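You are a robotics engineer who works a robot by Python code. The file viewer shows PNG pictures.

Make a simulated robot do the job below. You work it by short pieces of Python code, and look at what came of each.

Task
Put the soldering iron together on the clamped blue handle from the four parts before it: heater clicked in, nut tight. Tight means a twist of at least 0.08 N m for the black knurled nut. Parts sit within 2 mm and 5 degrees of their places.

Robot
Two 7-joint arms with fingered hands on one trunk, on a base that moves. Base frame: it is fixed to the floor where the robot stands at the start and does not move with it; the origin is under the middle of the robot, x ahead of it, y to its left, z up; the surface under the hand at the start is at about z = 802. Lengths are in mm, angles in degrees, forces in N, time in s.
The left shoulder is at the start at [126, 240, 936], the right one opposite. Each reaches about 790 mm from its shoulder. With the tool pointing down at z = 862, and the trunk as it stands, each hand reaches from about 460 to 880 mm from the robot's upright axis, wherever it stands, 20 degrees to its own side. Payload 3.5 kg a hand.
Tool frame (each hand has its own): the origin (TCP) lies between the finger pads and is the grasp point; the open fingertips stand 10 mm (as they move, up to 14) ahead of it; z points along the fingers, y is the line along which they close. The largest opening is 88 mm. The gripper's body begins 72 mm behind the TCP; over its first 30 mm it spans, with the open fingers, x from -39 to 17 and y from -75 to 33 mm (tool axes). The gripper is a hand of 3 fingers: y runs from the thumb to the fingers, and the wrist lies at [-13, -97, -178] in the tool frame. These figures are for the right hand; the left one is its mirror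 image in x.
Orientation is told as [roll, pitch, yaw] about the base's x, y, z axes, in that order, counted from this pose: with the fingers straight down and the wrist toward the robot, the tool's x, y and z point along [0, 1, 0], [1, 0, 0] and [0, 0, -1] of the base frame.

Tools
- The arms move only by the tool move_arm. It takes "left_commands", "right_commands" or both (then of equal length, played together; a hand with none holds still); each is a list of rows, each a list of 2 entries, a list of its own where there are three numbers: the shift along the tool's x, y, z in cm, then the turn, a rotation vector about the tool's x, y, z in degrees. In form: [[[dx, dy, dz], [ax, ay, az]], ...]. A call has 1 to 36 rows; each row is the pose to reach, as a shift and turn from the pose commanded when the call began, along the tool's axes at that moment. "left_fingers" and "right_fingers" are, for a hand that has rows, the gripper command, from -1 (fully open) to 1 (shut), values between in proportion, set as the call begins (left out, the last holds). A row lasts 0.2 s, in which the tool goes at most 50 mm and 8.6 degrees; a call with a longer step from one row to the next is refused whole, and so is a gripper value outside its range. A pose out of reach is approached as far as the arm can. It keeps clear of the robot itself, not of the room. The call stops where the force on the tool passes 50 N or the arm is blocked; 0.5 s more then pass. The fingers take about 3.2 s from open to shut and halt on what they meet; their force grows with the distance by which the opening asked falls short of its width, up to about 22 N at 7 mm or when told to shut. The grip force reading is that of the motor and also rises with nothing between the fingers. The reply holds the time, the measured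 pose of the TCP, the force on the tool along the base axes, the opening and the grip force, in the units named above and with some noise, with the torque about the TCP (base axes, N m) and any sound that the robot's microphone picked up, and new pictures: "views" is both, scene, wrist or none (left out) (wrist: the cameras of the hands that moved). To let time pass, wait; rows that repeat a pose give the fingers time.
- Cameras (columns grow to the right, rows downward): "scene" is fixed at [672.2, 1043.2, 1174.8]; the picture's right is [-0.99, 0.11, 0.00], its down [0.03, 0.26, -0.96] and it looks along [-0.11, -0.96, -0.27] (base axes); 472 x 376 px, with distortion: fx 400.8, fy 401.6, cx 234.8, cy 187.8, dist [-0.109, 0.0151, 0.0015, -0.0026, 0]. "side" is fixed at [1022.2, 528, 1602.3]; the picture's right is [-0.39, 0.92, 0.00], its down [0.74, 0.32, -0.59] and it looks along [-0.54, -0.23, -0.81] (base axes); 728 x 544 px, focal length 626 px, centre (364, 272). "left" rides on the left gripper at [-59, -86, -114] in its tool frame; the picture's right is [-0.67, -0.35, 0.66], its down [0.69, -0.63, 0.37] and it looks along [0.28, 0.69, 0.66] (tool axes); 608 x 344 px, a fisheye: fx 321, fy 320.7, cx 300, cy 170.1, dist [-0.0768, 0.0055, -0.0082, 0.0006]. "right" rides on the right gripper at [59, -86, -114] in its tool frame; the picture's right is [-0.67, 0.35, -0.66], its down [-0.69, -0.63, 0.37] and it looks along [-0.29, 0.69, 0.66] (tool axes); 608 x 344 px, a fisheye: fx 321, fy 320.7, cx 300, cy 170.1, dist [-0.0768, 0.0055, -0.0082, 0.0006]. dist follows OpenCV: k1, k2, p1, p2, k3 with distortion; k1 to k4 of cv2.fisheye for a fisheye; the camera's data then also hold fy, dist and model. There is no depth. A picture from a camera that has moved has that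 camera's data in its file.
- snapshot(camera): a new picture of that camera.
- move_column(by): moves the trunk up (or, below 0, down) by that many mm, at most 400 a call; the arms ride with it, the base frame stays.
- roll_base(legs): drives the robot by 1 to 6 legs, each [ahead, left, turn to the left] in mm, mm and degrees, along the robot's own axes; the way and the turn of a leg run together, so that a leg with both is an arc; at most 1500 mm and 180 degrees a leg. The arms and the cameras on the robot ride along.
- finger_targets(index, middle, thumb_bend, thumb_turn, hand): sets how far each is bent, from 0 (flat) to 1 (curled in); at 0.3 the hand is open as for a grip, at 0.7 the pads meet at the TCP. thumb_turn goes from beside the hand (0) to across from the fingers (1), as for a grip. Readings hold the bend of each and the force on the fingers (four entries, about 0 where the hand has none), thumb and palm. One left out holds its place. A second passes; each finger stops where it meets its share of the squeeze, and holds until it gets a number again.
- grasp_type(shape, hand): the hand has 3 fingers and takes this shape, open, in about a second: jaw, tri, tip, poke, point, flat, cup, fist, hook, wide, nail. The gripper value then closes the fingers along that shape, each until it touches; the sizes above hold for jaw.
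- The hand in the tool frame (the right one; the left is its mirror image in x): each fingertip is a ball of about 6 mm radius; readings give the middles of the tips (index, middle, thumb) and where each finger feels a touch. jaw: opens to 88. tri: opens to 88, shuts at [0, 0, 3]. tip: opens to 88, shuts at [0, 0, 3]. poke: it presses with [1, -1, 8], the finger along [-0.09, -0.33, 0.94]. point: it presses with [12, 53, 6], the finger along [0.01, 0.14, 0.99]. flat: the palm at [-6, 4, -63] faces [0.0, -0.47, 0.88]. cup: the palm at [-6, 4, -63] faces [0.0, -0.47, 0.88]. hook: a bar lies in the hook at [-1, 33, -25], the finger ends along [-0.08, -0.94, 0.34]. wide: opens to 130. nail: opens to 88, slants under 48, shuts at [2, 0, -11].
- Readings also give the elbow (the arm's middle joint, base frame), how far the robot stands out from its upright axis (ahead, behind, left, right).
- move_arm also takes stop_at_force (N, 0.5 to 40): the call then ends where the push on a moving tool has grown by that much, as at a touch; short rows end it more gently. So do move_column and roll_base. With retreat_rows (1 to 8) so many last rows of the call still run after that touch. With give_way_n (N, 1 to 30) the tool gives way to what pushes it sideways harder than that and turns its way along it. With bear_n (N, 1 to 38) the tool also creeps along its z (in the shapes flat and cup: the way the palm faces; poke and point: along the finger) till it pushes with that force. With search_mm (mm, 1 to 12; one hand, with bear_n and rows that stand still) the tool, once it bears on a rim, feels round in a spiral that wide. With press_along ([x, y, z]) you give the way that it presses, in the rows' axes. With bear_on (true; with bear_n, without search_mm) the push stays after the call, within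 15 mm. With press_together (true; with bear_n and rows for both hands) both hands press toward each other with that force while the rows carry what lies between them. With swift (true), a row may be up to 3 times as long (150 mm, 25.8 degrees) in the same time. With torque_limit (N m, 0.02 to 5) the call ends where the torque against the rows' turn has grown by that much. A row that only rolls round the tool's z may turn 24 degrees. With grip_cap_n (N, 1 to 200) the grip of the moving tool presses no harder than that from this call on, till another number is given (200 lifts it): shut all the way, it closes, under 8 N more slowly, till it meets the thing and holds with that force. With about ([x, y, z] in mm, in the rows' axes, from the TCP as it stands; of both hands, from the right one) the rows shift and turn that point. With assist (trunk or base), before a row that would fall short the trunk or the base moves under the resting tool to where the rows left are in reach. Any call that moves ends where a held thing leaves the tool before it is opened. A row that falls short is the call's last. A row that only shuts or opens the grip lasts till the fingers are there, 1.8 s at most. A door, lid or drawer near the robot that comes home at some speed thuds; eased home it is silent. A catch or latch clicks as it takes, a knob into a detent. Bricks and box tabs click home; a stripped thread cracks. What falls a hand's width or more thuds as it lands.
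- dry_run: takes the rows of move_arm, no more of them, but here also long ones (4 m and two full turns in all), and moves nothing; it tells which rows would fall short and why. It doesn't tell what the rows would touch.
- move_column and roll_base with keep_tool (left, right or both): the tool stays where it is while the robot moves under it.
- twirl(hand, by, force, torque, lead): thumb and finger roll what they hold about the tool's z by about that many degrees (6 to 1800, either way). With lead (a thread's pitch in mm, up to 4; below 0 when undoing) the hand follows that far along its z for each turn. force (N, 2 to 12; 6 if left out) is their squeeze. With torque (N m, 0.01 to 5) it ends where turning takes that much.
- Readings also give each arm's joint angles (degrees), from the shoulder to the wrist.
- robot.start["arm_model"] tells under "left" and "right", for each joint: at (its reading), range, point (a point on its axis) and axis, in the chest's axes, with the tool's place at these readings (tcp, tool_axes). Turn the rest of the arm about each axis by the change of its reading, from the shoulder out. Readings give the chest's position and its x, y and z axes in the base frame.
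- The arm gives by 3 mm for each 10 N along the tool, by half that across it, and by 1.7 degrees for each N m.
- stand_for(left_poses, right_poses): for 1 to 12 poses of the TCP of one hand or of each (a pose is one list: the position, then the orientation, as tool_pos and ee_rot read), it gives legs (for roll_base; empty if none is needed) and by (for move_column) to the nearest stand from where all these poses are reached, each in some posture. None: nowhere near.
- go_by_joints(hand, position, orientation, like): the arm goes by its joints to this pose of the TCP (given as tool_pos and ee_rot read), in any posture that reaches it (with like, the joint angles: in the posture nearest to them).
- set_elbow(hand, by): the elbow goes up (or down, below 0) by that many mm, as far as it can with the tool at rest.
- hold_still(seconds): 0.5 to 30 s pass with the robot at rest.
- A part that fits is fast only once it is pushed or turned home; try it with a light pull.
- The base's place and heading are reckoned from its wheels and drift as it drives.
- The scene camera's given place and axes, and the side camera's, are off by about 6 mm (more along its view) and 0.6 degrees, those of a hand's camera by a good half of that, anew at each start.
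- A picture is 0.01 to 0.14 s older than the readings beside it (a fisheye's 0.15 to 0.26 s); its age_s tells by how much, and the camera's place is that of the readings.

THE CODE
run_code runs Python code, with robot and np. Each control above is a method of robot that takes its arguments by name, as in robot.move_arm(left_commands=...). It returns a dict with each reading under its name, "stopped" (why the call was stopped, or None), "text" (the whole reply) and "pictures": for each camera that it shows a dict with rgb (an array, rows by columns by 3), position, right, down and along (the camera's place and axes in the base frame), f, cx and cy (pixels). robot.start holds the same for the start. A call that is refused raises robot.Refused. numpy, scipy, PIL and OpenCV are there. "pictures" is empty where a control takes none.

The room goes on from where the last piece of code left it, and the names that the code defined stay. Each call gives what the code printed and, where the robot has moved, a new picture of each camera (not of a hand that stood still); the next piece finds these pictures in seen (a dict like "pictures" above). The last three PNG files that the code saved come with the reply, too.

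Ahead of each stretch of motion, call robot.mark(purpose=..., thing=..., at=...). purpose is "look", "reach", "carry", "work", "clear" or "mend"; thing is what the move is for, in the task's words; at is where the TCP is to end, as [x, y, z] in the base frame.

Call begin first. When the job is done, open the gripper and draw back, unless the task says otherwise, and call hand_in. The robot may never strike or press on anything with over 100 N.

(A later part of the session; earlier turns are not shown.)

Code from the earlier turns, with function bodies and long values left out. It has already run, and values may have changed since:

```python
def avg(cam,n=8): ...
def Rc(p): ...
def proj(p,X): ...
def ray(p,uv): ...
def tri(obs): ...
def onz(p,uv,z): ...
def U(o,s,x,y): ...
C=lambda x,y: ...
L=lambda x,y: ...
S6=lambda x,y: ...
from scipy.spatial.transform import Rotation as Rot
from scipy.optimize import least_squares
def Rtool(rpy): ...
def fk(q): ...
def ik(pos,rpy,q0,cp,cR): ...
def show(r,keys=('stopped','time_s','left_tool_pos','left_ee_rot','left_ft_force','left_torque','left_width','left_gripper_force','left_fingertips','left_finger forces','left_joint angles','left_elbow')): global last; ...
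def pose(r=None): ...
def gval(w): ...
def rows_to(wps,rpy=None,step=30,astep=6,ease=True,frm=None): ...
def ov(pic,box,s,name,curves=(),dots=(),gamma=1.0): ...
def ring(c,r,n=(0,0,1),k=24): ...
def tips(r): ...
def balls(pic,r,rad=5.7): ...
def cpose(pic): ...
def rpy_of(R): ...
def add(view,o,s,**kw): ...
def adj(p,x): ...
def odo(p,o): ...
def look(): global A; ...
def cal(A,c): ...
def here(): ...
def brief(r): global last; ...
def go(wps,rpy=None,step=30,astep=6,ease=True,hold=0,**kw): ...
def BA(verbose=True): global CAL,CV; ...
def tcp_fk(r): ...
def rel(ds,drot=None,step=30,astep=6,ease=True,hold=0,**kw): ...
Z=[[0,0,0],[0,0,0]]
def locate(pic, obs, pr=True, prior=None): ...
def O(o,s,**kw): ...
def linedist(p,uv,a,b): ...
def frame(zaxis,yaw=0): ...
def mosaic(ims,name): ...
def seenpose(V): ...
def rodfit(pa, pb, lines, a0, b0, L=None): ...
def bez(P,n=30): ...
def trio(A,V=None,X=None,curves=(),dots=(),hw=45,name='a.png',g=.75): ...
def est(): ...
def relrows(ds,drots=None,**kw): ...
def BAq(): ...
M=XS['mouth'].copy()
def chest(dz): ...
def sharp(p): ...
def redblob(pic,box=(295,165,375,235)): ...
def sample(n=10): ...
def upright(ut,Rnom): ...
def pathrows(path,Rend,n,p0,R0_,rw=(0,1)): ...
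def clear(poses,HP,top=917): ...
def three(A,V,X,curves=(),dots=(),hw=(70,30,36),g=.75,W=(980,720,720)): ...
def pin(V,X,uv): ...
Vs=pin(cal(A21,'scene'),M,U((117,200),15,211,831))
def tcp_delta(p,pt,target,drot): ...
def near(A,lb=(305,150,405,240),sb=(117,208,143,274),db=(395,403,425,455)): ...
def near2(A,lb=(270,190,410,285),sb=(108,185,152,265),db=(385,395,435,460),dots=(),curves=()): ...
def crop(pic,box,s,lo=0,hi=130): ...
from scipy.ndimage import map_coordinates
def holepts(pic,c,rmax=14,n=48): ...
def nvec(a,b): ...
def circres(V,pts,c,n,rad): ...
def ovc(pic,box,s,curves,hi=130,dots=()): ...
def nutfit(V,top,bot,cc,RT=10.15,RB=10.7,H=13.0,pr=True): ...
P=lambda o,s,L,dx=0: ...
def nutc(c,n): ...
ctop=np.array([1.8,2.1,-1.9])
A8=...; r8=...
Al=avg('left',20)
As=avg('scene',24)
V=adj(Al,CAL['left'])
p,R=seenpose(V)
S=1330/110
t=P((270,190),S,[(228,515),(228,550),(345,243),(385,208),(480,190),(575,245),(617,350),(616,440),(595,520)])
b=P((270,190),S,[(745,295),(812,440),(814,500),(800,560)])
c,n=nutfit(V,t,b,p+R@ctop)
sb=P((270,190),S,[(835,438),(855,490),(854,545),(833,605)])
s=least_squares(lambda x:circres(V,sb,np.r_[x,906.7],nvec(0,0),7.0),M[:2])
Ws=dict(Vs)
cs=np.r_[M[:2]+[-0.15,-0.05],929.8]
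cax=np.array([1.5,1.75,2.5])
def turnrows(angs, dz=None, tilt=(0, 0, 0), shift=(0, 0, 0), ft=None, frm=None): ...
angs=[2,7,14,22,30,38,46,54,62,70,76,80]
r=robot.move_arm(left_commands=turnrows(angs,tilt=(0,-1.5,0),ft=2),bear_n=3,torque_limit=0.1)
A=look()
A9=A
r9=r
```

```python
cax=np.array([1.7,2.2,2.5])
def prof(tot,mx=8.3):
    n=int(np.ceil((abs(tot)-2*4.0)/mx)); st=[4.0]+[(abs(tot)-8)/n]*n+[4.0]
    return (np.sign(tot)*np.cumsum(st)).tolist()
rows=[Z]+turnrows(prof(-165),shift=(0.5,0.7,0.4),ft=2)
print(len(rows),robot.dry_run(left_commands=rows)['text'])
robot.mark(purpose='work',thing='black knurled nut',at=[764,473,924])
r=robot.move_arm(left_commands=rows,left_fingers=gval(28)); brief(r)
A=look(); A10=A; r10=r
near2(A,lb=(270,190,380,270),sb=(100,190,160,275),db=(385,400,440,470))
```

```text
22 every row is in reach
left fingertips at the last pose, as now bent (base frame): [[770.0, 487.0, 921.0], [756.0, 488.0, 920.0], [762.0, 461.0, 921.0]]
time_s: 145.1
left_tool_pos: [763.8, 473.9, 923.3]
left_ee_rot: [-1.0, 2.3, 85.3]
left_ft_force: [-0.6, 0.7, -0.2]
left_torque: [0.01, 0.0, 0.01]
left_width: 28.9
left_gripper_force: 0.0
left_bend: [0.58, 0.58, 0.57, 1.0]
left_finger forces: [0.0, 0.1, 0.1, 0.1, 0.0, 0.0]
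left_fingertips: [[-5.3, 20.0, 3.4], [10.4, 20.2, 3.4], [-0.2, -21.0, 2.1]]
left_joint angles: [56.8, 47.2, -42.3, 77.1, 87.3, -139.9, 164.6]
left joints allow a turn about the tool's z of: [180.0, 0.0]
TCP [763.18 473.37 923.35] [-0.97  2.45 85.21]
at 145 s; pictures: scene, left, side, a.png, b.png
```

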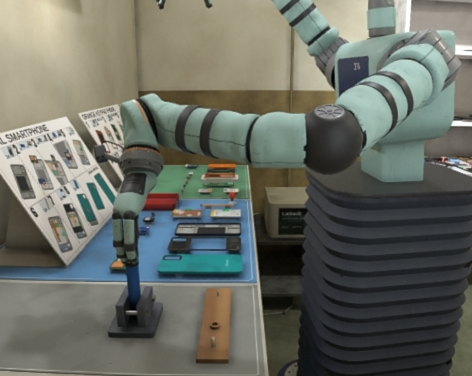

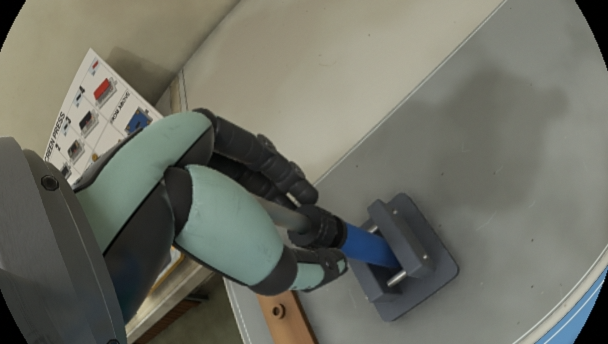

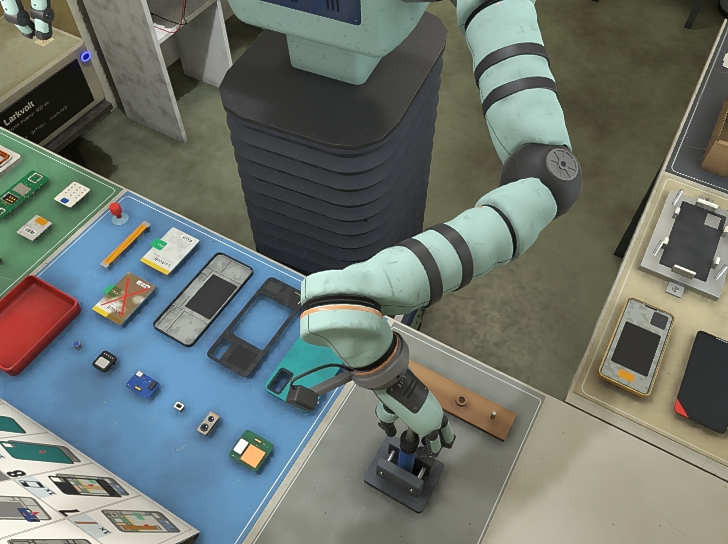

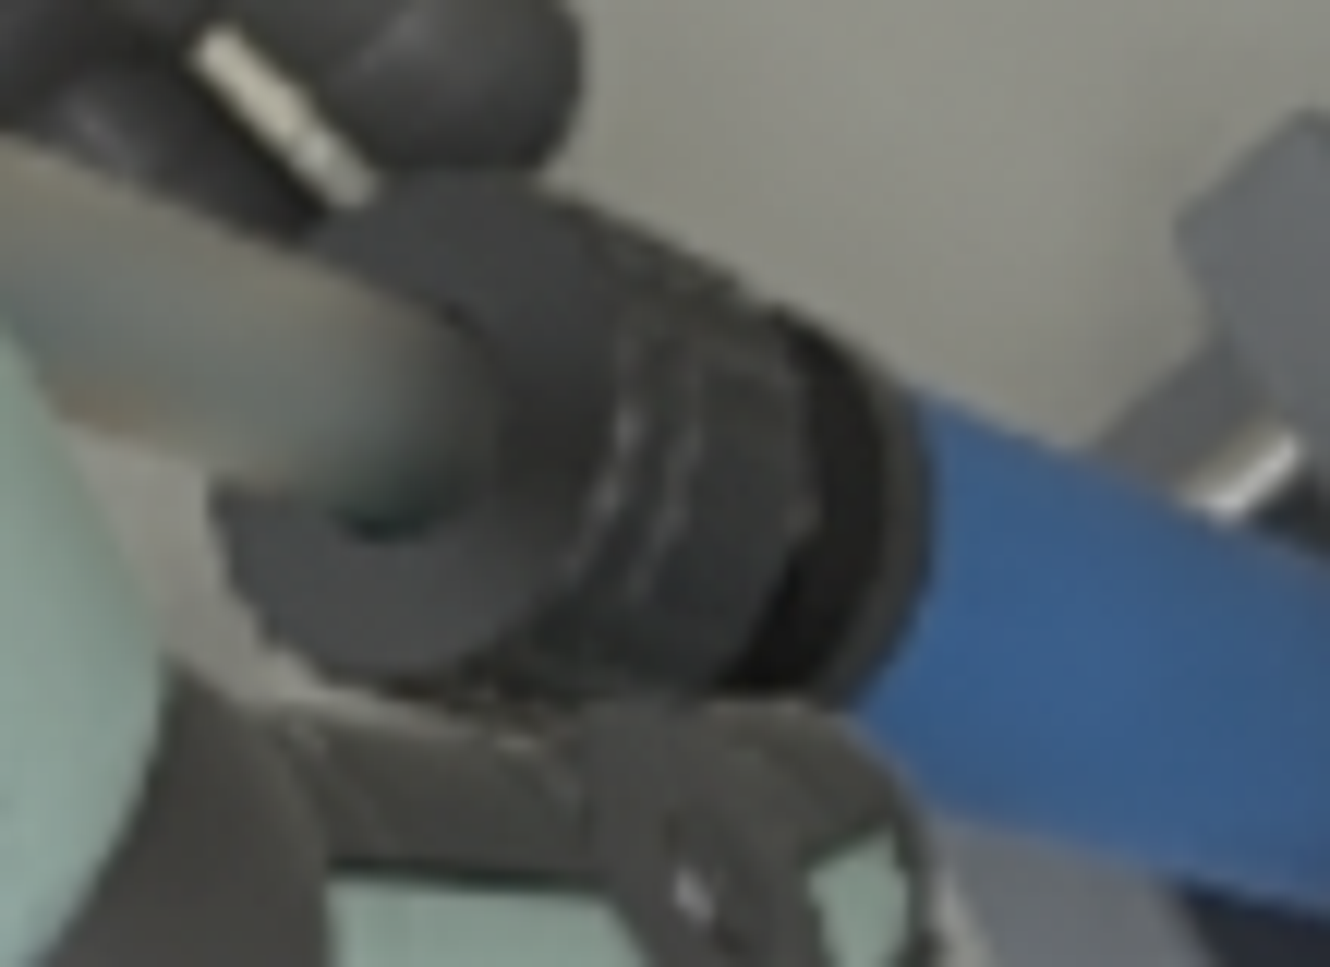

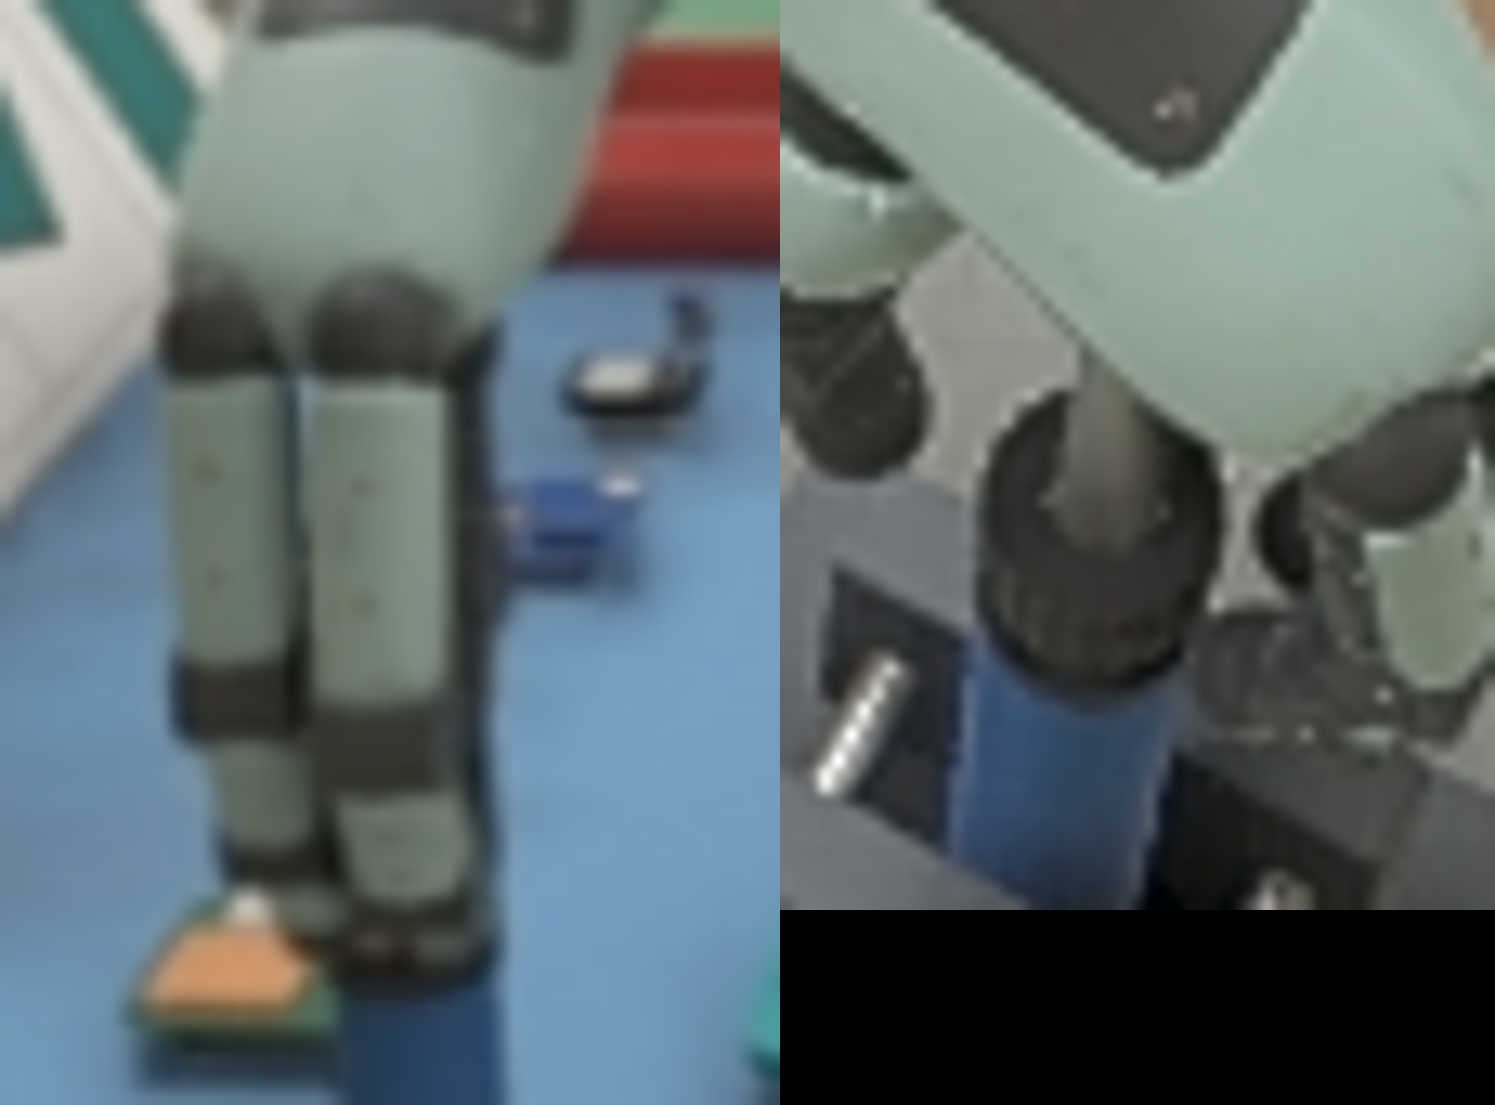

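```python
robot.mark(purpose='work',thing='black knurled nut',at=[761,477.5,922.5])
r=robot.move_arm(left_commands=[Z],left_fingers=1,grip_cap_n=10); brief(r); rg=r
if r['left_finger forces'][4]>1.5:
    r=robot.move_arm(left_commands=turnrows(prof(165)),bear_n=2.5,torque_limit=0.1); brief(r)
    print(r['stopped'],tcp_fk(r)-tcp_fk(r9))
A=look(); A11=A; r11=r
near2(A,lb=(270,190,380,270),sb=(100,190,160,275),db=(385,400,440,470))
```

```text
time_s: 146.8
left_tool_pos: [765.6, 475.0, 920.6]
left_ee_rot: [-1.1, 2.3, 85.0]
left_ft_force: [0.2, 1.7, 0.8]
left_mean force: [0.0, 0.95, 0.27]
left_torque: [0.02, -0.01, 0.01]
left_width: 18.1
left_gripper_force: 6.9
left_bend: [0.62, 0.62, 0.62, 1.0]
left_finger forces: [3.6, 3.5, 0.0, 0.0, 5.2, 0.0]
left_fingertips: [[-4.6, 15.7, 2.7], [10.1, 14.1, 4.2], [-1.1, -13.0, 2.3]]
left_touch: [[-1.7, 11.7, 3.5], [7.8, 10.7, 3.5], [-0.2, -9.4, 2.2]]
left_joint angles: [56.8, 47.1, -42.3, 77.0, 86.9, -139.6, 164.2]
left joints allow a turn about the tool's z of: [180.0, 0.0]
time_s: 151.3
left_tool_pos: [761.3, 477.4, 921.6]
left_ee_rot: [-0.8, 2.1, -80.1]
left_ft_force: [1.9, 0.1, 2.7]
left_torque: [0.0, 0.02, 0.04]
left_width: 17.1
left_gripper_force: 9.8
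left_bend: [0.63, 0.63, 0.62, 1.0]
left_finger forces: [3.8, 5.2, 0.1, 0.1, 8.4, 0.0]
left_fingertips: [[-5.5, 13.2, 2.1], [10.5, 13.5, 2.8], [-1.1, -13.0, 2.3]]
left_touch: [[-3.0, 11.7, 3.4], [7.4, 10.2, 2.6], [-1.4, -9.1, 1.6]]
left_joint angles: [56.1, 51.6, -30.0, 48.8, 129.5, -106.0, -47.7]
left joints allow a turn about the tool's z of: [20.0, -170.0]
None [ 0.51 -0.52 -3.05]
TCP [759.68 477.35 921.95] [ -0.91   2.14 -80.17]
at 151 s; pictures: scene, left, side, a.png, b.png
```

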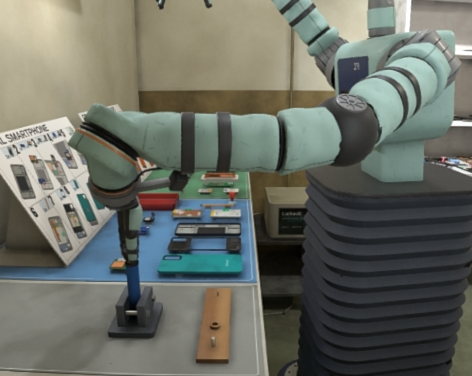

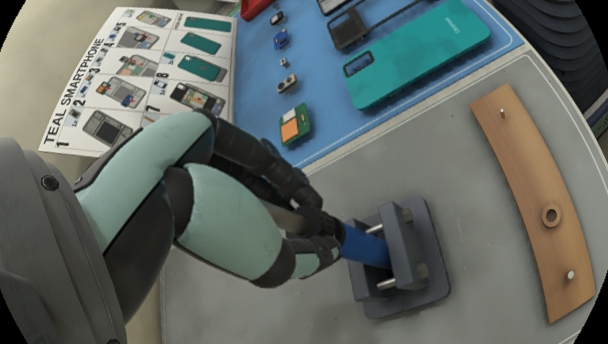

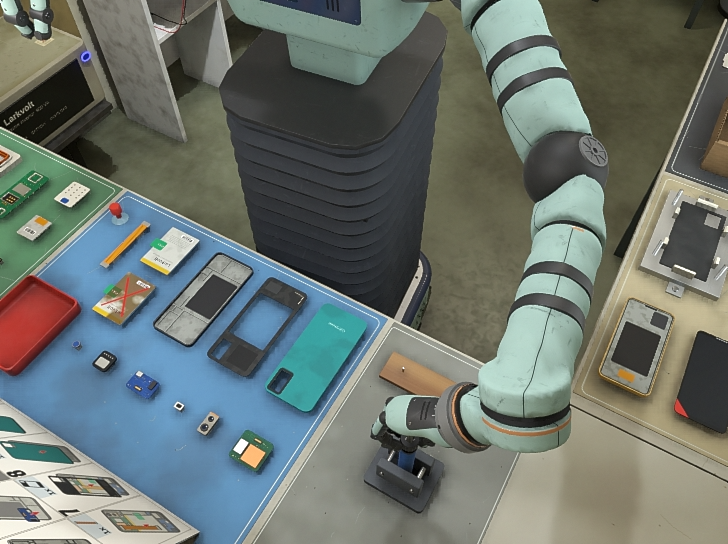

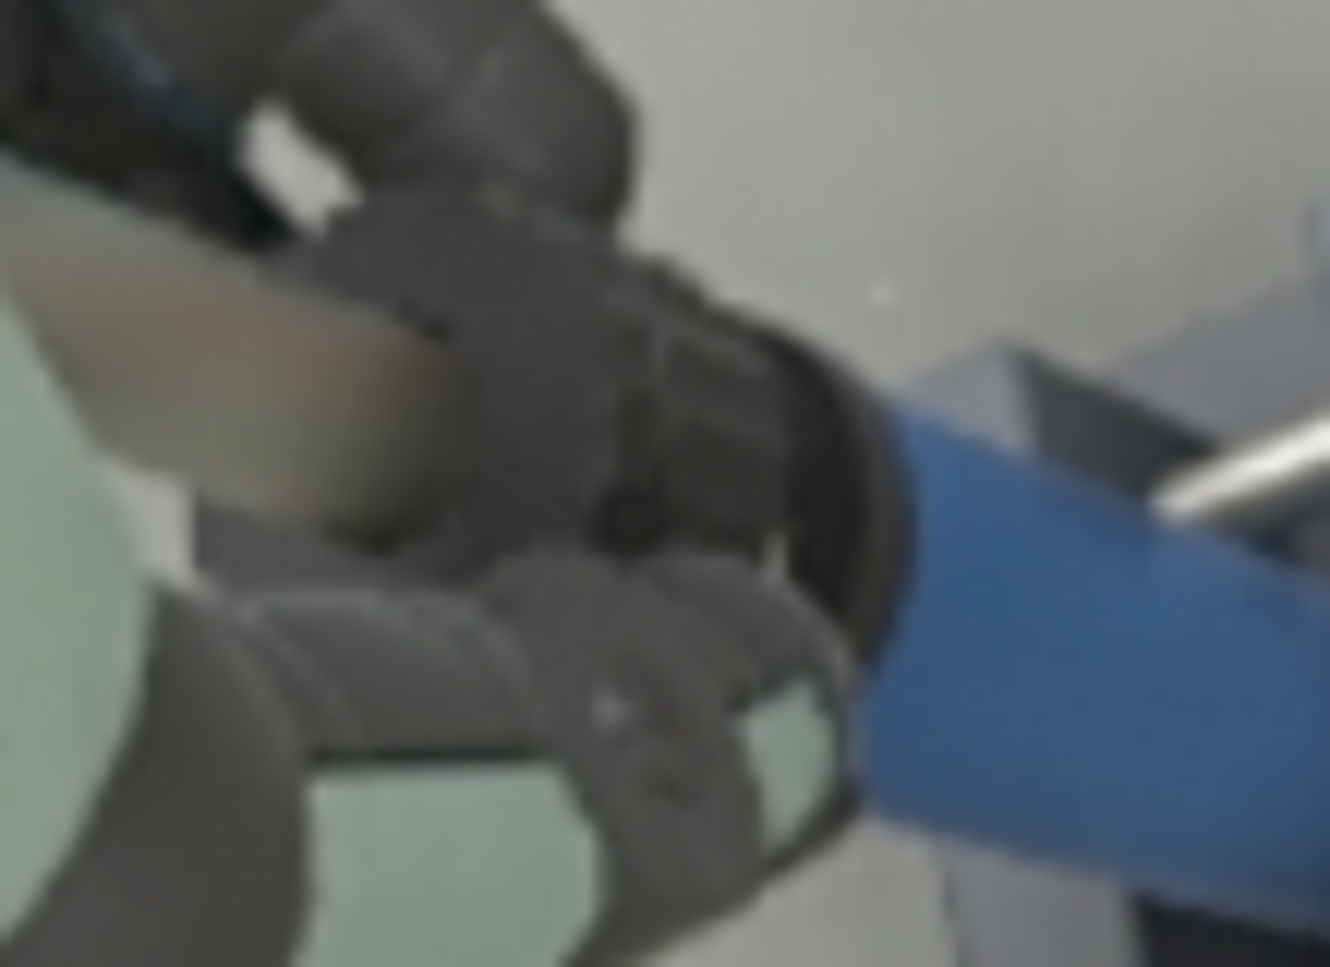

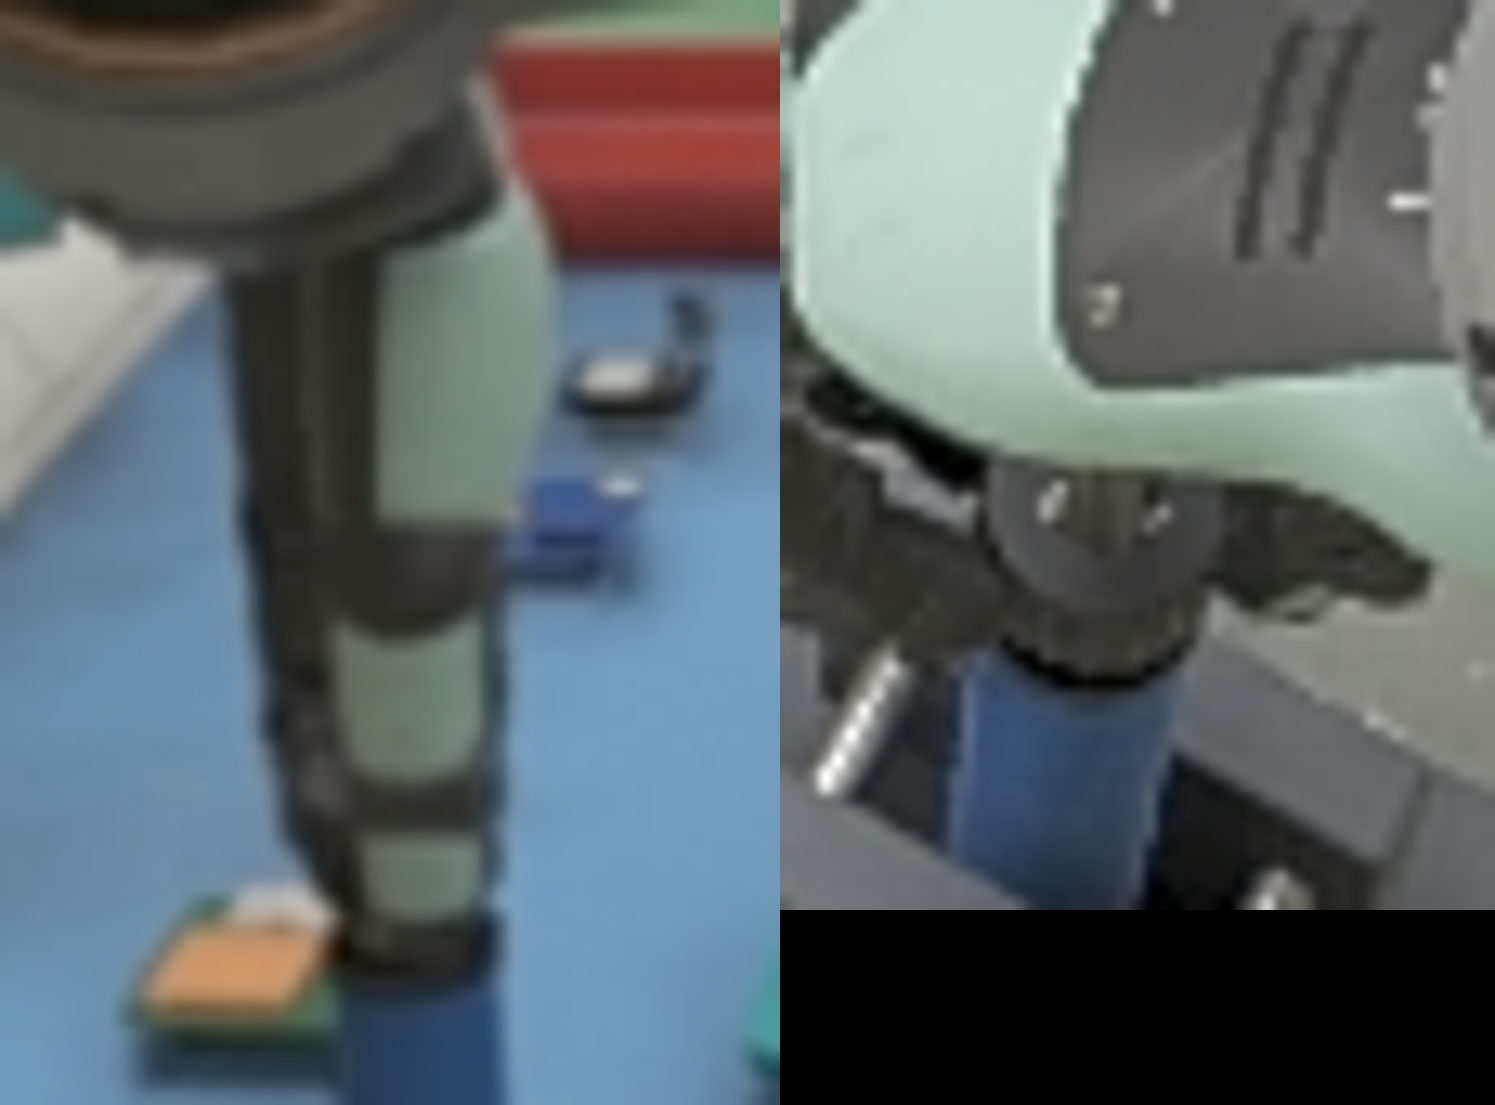

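```python
def edge(img,a,b,sign):
    a=np.array(a,float); b=np.array(b,float); s=np.linspace(0,1,200); Pn=a+np.outer(s,b-a)
    v=map_coordinates(img,[Pn[:,1],Pn[:,0]],order=3); g=np.gradient(v)*sign
    i=np.argmax(g); w=np.clip(g-0.4*g[i],0,None); w[np.abs(s-s[i])*np.linalg.norm(b-a)>2]=0
    return (Pn*w[:,None]).sum(0)/w.sum()
def progress(pic,show=None):
    V=adj(pic,CAL['left']); p,R=seenpose(V); im=pic['rgb'].astype(float); g=im.mean(2); bl=im[...,2]-im[...,0]
    cb=[edge(im[...,2],(x0-7,y),(x0+7,y),1) for y,x0 in ((226,345),(228,346),(230,346),(232,346),(234,346),(236,346),(238,345),(240,345),(242,344),(244,343))]
    nl=[edge(g,(282,y),(293,y),-1) for y in (232,233,234)]
    ub=[edge(bl,(x,y0-6),(x,y0+6),1) for x,y0 in ((347,224),(350,225.3),(353,226.6))]
    # unknown: axis x,y and collar height in this picture's frame, nut top over the collar's lower edge
    c0=p+R@cax
    def f(x):
        res=[circres(V,cb,np.r_[x[:2],x[2]],nvec(0,0),11.0)/.1,circres(V,nl,np.r_[x[:2],x[2]+x[3]],nvec(0,0),10.15)/.1,(x[:2]-c0[:2])/.3]
        return np.concatenate(res)
    s=least_squares(f,[c0[0],c0[1],903,22]); x=s.x
    ntool=R.T@(np.r_[x[:2],x[2]+x[3]]-p)
    print('nut top over collar foot %.2f'%x[3],'nut top in tool',ntool.round(2),'px',np.mean(nl,0).round(2),np.mean(cb,0).round(2))
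    return x[3],ntool
for a in (A8,A9,A10,A11): progress(a['left'])
```

```text
nut top over collar foot 25.53 nut top in tool [ 1.88  1.63 -2.59] px [288.03 233.  ] [348.9 235. ]
nut top over collar foot 23.24 nut top in tool [ 2.71  1.21 -2.95] px [286.68 233.  ] [346.15 235.  ]
nut top over collar foot 23.23 nut top in tool [ 1.8   1.8  -3.64] px [286.91 233.  ] [346.09 235.  ]
nut top over collar foot 22.70 nut top in tool [ 2.52  1.35 -4.23] px [285.26 233.  ] [344.54 235.  ]
at 151 s; pictures: none, as the robot has not moved
```

```python
def short(r):
    global last; last=r
    print({k[5:]:r[k] for k in ('left_tool_pos','left_ee_rot','left_ft_force','left_torque','left_finger forces')},r['stopped'],[l for l in r['text'].split('\n') if 'sound' in l or 'heard' in l])
def stroke(ntool,cap=10,tl=0.08):
    yaw=last['left_ee_rot'][2]; f=np.array(last['left_ft_force'])
    up=float(np.clip(-2.3-ntool[2],-1,2))*0.9
    sh=np.r_[np.clip(f[:2]*0.12,-.4,.4),up]
    p,R=est(); pt=p+R@cax
    robot.mark(purpose='work',thing='black knurled nut',at=(pt-Rtool([-1,2.3,80])@cax+sh).round(1).tolist())
    r=robot.move_arm(left_commands=[Z]+turnrows(prof(yaw-80),shift=sh,ft=2),left_fingers=gval(28)); short(r)
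    if r['stopped'] or np.linalg.norm(r['left_ft_force'])>3: return None,r
    robot.mark(purpose='work',thing='black knurled nut',at=(pt-Rtool([-1,2.3,-85])@cax+sh-[0,0,1]).round(1).tolist())
    r=robot.move_arm(left_commands=[Z]+turnrows(prof(r['left_ee_rot'][2]+85)),left_fingers=1,grip_cap_n=cap,bear_n=1.5,torque_limit=tl); short(r)
    g,nt_=progress(avg('left',8))
    if r['stopped'] or np.linalg.norm(r['left_ft_force'][:2])>5 or r['left_finger forces'][5]>0.5: return None,r
    return nt_,r
ntool=np.array([2.52,1.35,-4.23])
for k in range(2):
    ntool,r=stroke(ntool)
    if ntool is None: break
A=look()
near2(A,lb=(270,190,380,270),sb=(100,190,160,275),db=(385,400,440,470))
```

```text
{'tool_pos': [762.6, 474.0, 922.2], 'ee_rot': [-0.8, 1.8, 80.1], 'ft_force': [0.0, 0.7, -0.3], 'torque': [-0.05, -0.01, 0.01], 'finger forces': [0.1, 0.0, 0.0, 0.0, 0.0, 0.0]} None []
{'tool_pos': [759.9, 478.8, 920.7], 'ee_rot': [-1.1, 0.7, -85.0], 'ft_force': [1.4, 4.1, 1.7], 'torque': [0.0, 0.0, 0.01], 'finger forces': [3.4, 4.3, 0.0, 0.0, 10.1, 0.0]} None []
nut top over collar foot 21.96 nut top in tool [ 1.99  1.8  -4.69] px [285.29 233.  ] [343.74 235.  ]
{'tool_pos': [764.9, 473.9, 922.1], 'ee_rot': [-1.0, 0.4, 80.0], 'ft_force': [0.1, -0.3, -0.9], 'torque': [-0.02, 0.0, 0.0], 'finger forces': [0.0, 0.0, 0.1, 0.0, 0.0, 0.0]} None []
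{'tool_pos': [761.7, 477.1, 919.9], 'ee_rot': [-1.0, 0.6, -84.7], 'ft_force': [-3.8, -2.6, 2.5], 'torque': [-0.03, 0.01, 0.01], 'finger forces': [8.0, 3.8, 0.0, 0.0, 8.7, 0.1]} None []
nut top over collar foot 21.92 nut top in tool [ 2.86  1.34 -4.44] px [284.6 233. ] [343.45 235.  ]
TCP [760.37 476.72 919.61] [ -1.07   0.48 -84.63]
at 176 s; pictures: scene, left, side, a.png, b.png
```

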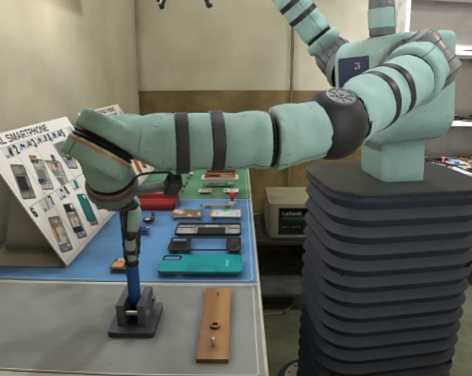

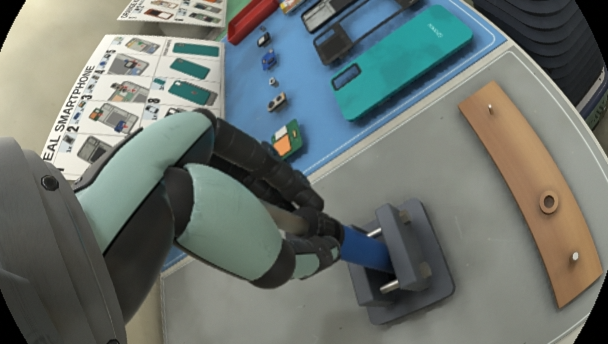

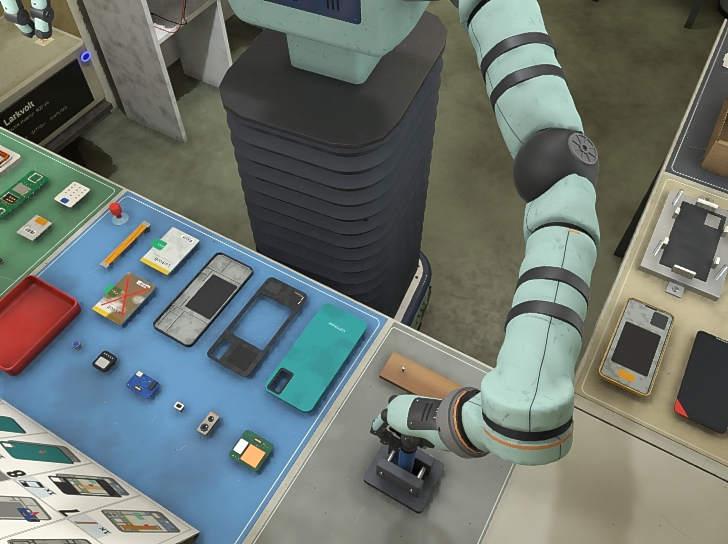

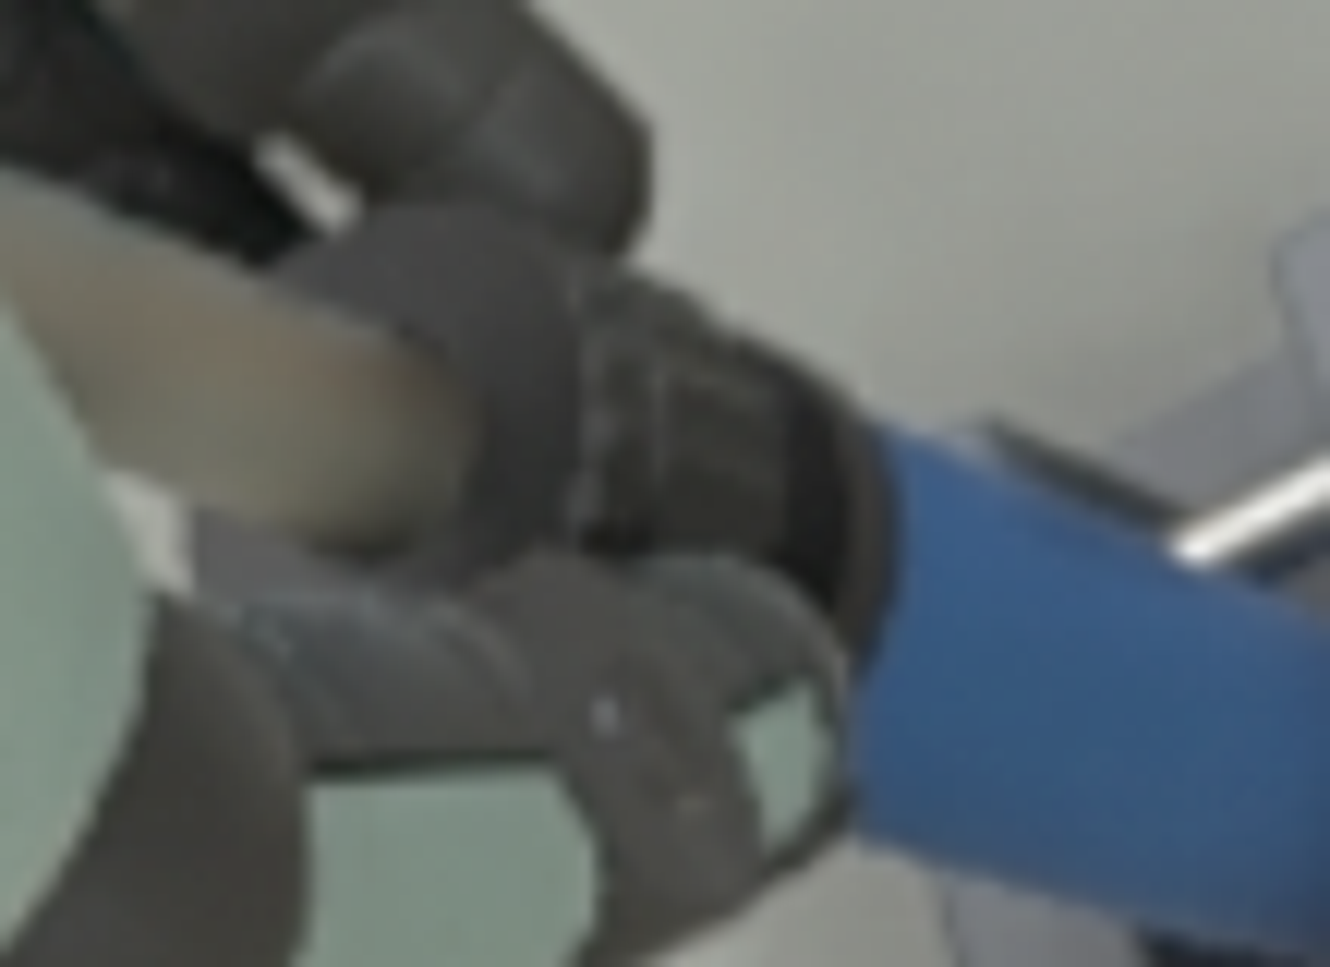

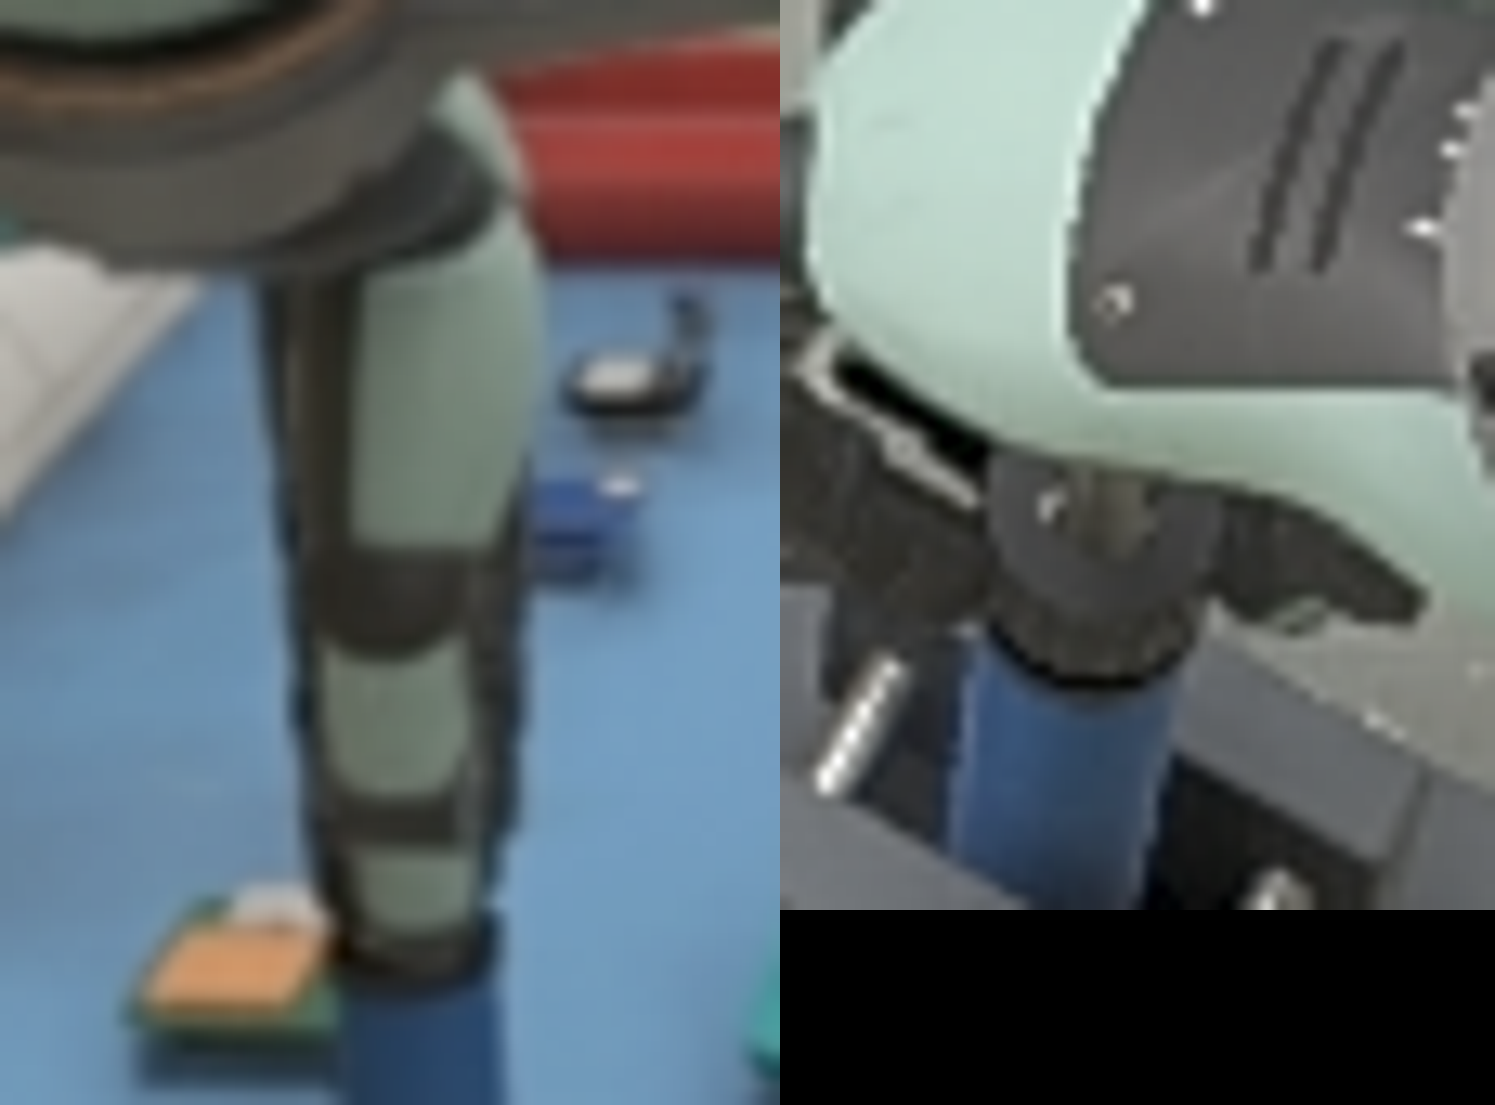

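```python
def tiltfix(R,nom=(-1.0,3.2)):
    v=R@(Rtool([nom[0],nom[1],0]).T@np.array([0,0,1.])); a=np.cross(v,[0,0,1.]); return np.degrees(a)
def stroke(sh,cap=10,tl=0.08):
    yaw=last['left_ee_rot'][2]; sh=np.array(sh,float)
    p,R=est(); pt=p+R@cax
    robot.mark(purpose='work',thing='black knurled nut',at=(pt-Rtool([-1,3.2,80])@cax+sh).round(1).tolist())
    r=robot.move_arm(left_commands=[Z]+turnrows(prof(yaw-80,8.2),shift=sh,tilt=tiltfix(R),ft=5,frm=(p,R)),left_fingers=gval(28)); short(r)
    if r['stopped'] or np.linalg.norm(r['left_ft_force'])>3: return None,r
    g,nt0=progress(avg('left',8))
    if nt0[2]>-0.3: return None,r
    robot.mark(purpose='work',thing='black knurled nut',at=(pt-Rtool([-1,3.2,-85])@cax+sh-[0,0,.5]).round(1).tolist())
    p,R=est(); an=prof(r['left_ee_rot'][2]+85,8.3)
    r=robot.move_arm(left_commands=[Z]+turnrows(an,dz=-np.array(an)/360*1.2,tilt=tiltfix(R),frm=(p,R)),left_fingers=1,grip_cap_n=cap,torque_limit=tl); short(r)
    g,nt_=progress(avg('left',8))
    if r['stopped'] or np.linalg.norm(r['left_ft_force'])>7 or r['left_finger forces'][5]>0.5: return None,r
    return (nt_+nt0)/2,r
sh=[-0.15,-0.1,2.3]
for k in range(2):
    ntool,r=stroke(sh)
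    if ntool is None: break
    sh=np.r_[np.clip(np.array(r['left_ft_force'][:2])*0.05,-.3,.3),np.clip(-2.4-ntool[2],-1,2)*0.6]
A=look()
near2(A,lb=(270,190,380,270),sb=(100,190,160,275),db=(385,400,440,470))
```

```text
{'tool_pos': [764.5, 475.1, 921.8], 'ee_rot': [-0.9, 3.2, 79.9], 'ft_force': [-0.2, -0.3, 0.3], 'torque': [0.01, 0.0, 0.01], 'finger forces': [0.1, 0.0, 0.0, 0.0, 0.0, 0.0]} None []
nut top over collar foot 21.09 nut top in tool [ 1.84  1.67 -3.92] px [286.48 233.  ] [343.39 235.  ]
{'tool_pos': [760.1, 478.4, 921.1], 'ee_rot': [-1.1, 3.1, -85.3], 'ft_force': [1.8, 2.2, 0.5], 'torque': [0.0, -0.02, 0.01], 'finger forces': [5.1, 4.6, 0.1, 0.0, 9.8, 0.0]} None []
nut top over collar foot 21.42 nut top in tool [ 1.75  1.69 -4.62] px [285.68 233.  ] [342.93 235.  ]
{'tool_pos': [763.5, 473.9, 922.1], 'ee_rot': [-1.1, 3.1, 80.3], 'ft_force': [0.1, -0.8, -0.3], 'torque': [0.0, -0.03, 0.02], 'finger forces': [0.2, 0.1, 0.0, 0.0, 0.0, 0.0]} None []
nut top over collar foot 21.08 nut top in tool [ 1.87  1.73 -2.75] px [287.91 233.  ] [344.56 235.  ]
{'tool_pos': [761.1, 477.6, 921.3], 'ee_rot': [-1.2, 3.1, -85.0], 'ft_force': [-0.5, 1.4, 0.3], 'torque': [-0.02, 0.03, 0.01], 'finger forces': [5.0, 3.6, 0.0, 0.0, 8.7, 0.0]} None []
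nut top over collar foot 21.17 nut top in tool [ 1.96  1.64 -3.33] px [287.03 233.  ] [343.98 235.  ]
TCP [760.86 478.71 920.56] [ -1.24   3.11 -85.14]
at 199 s; pictures: scene, side, a.png, b.png
```

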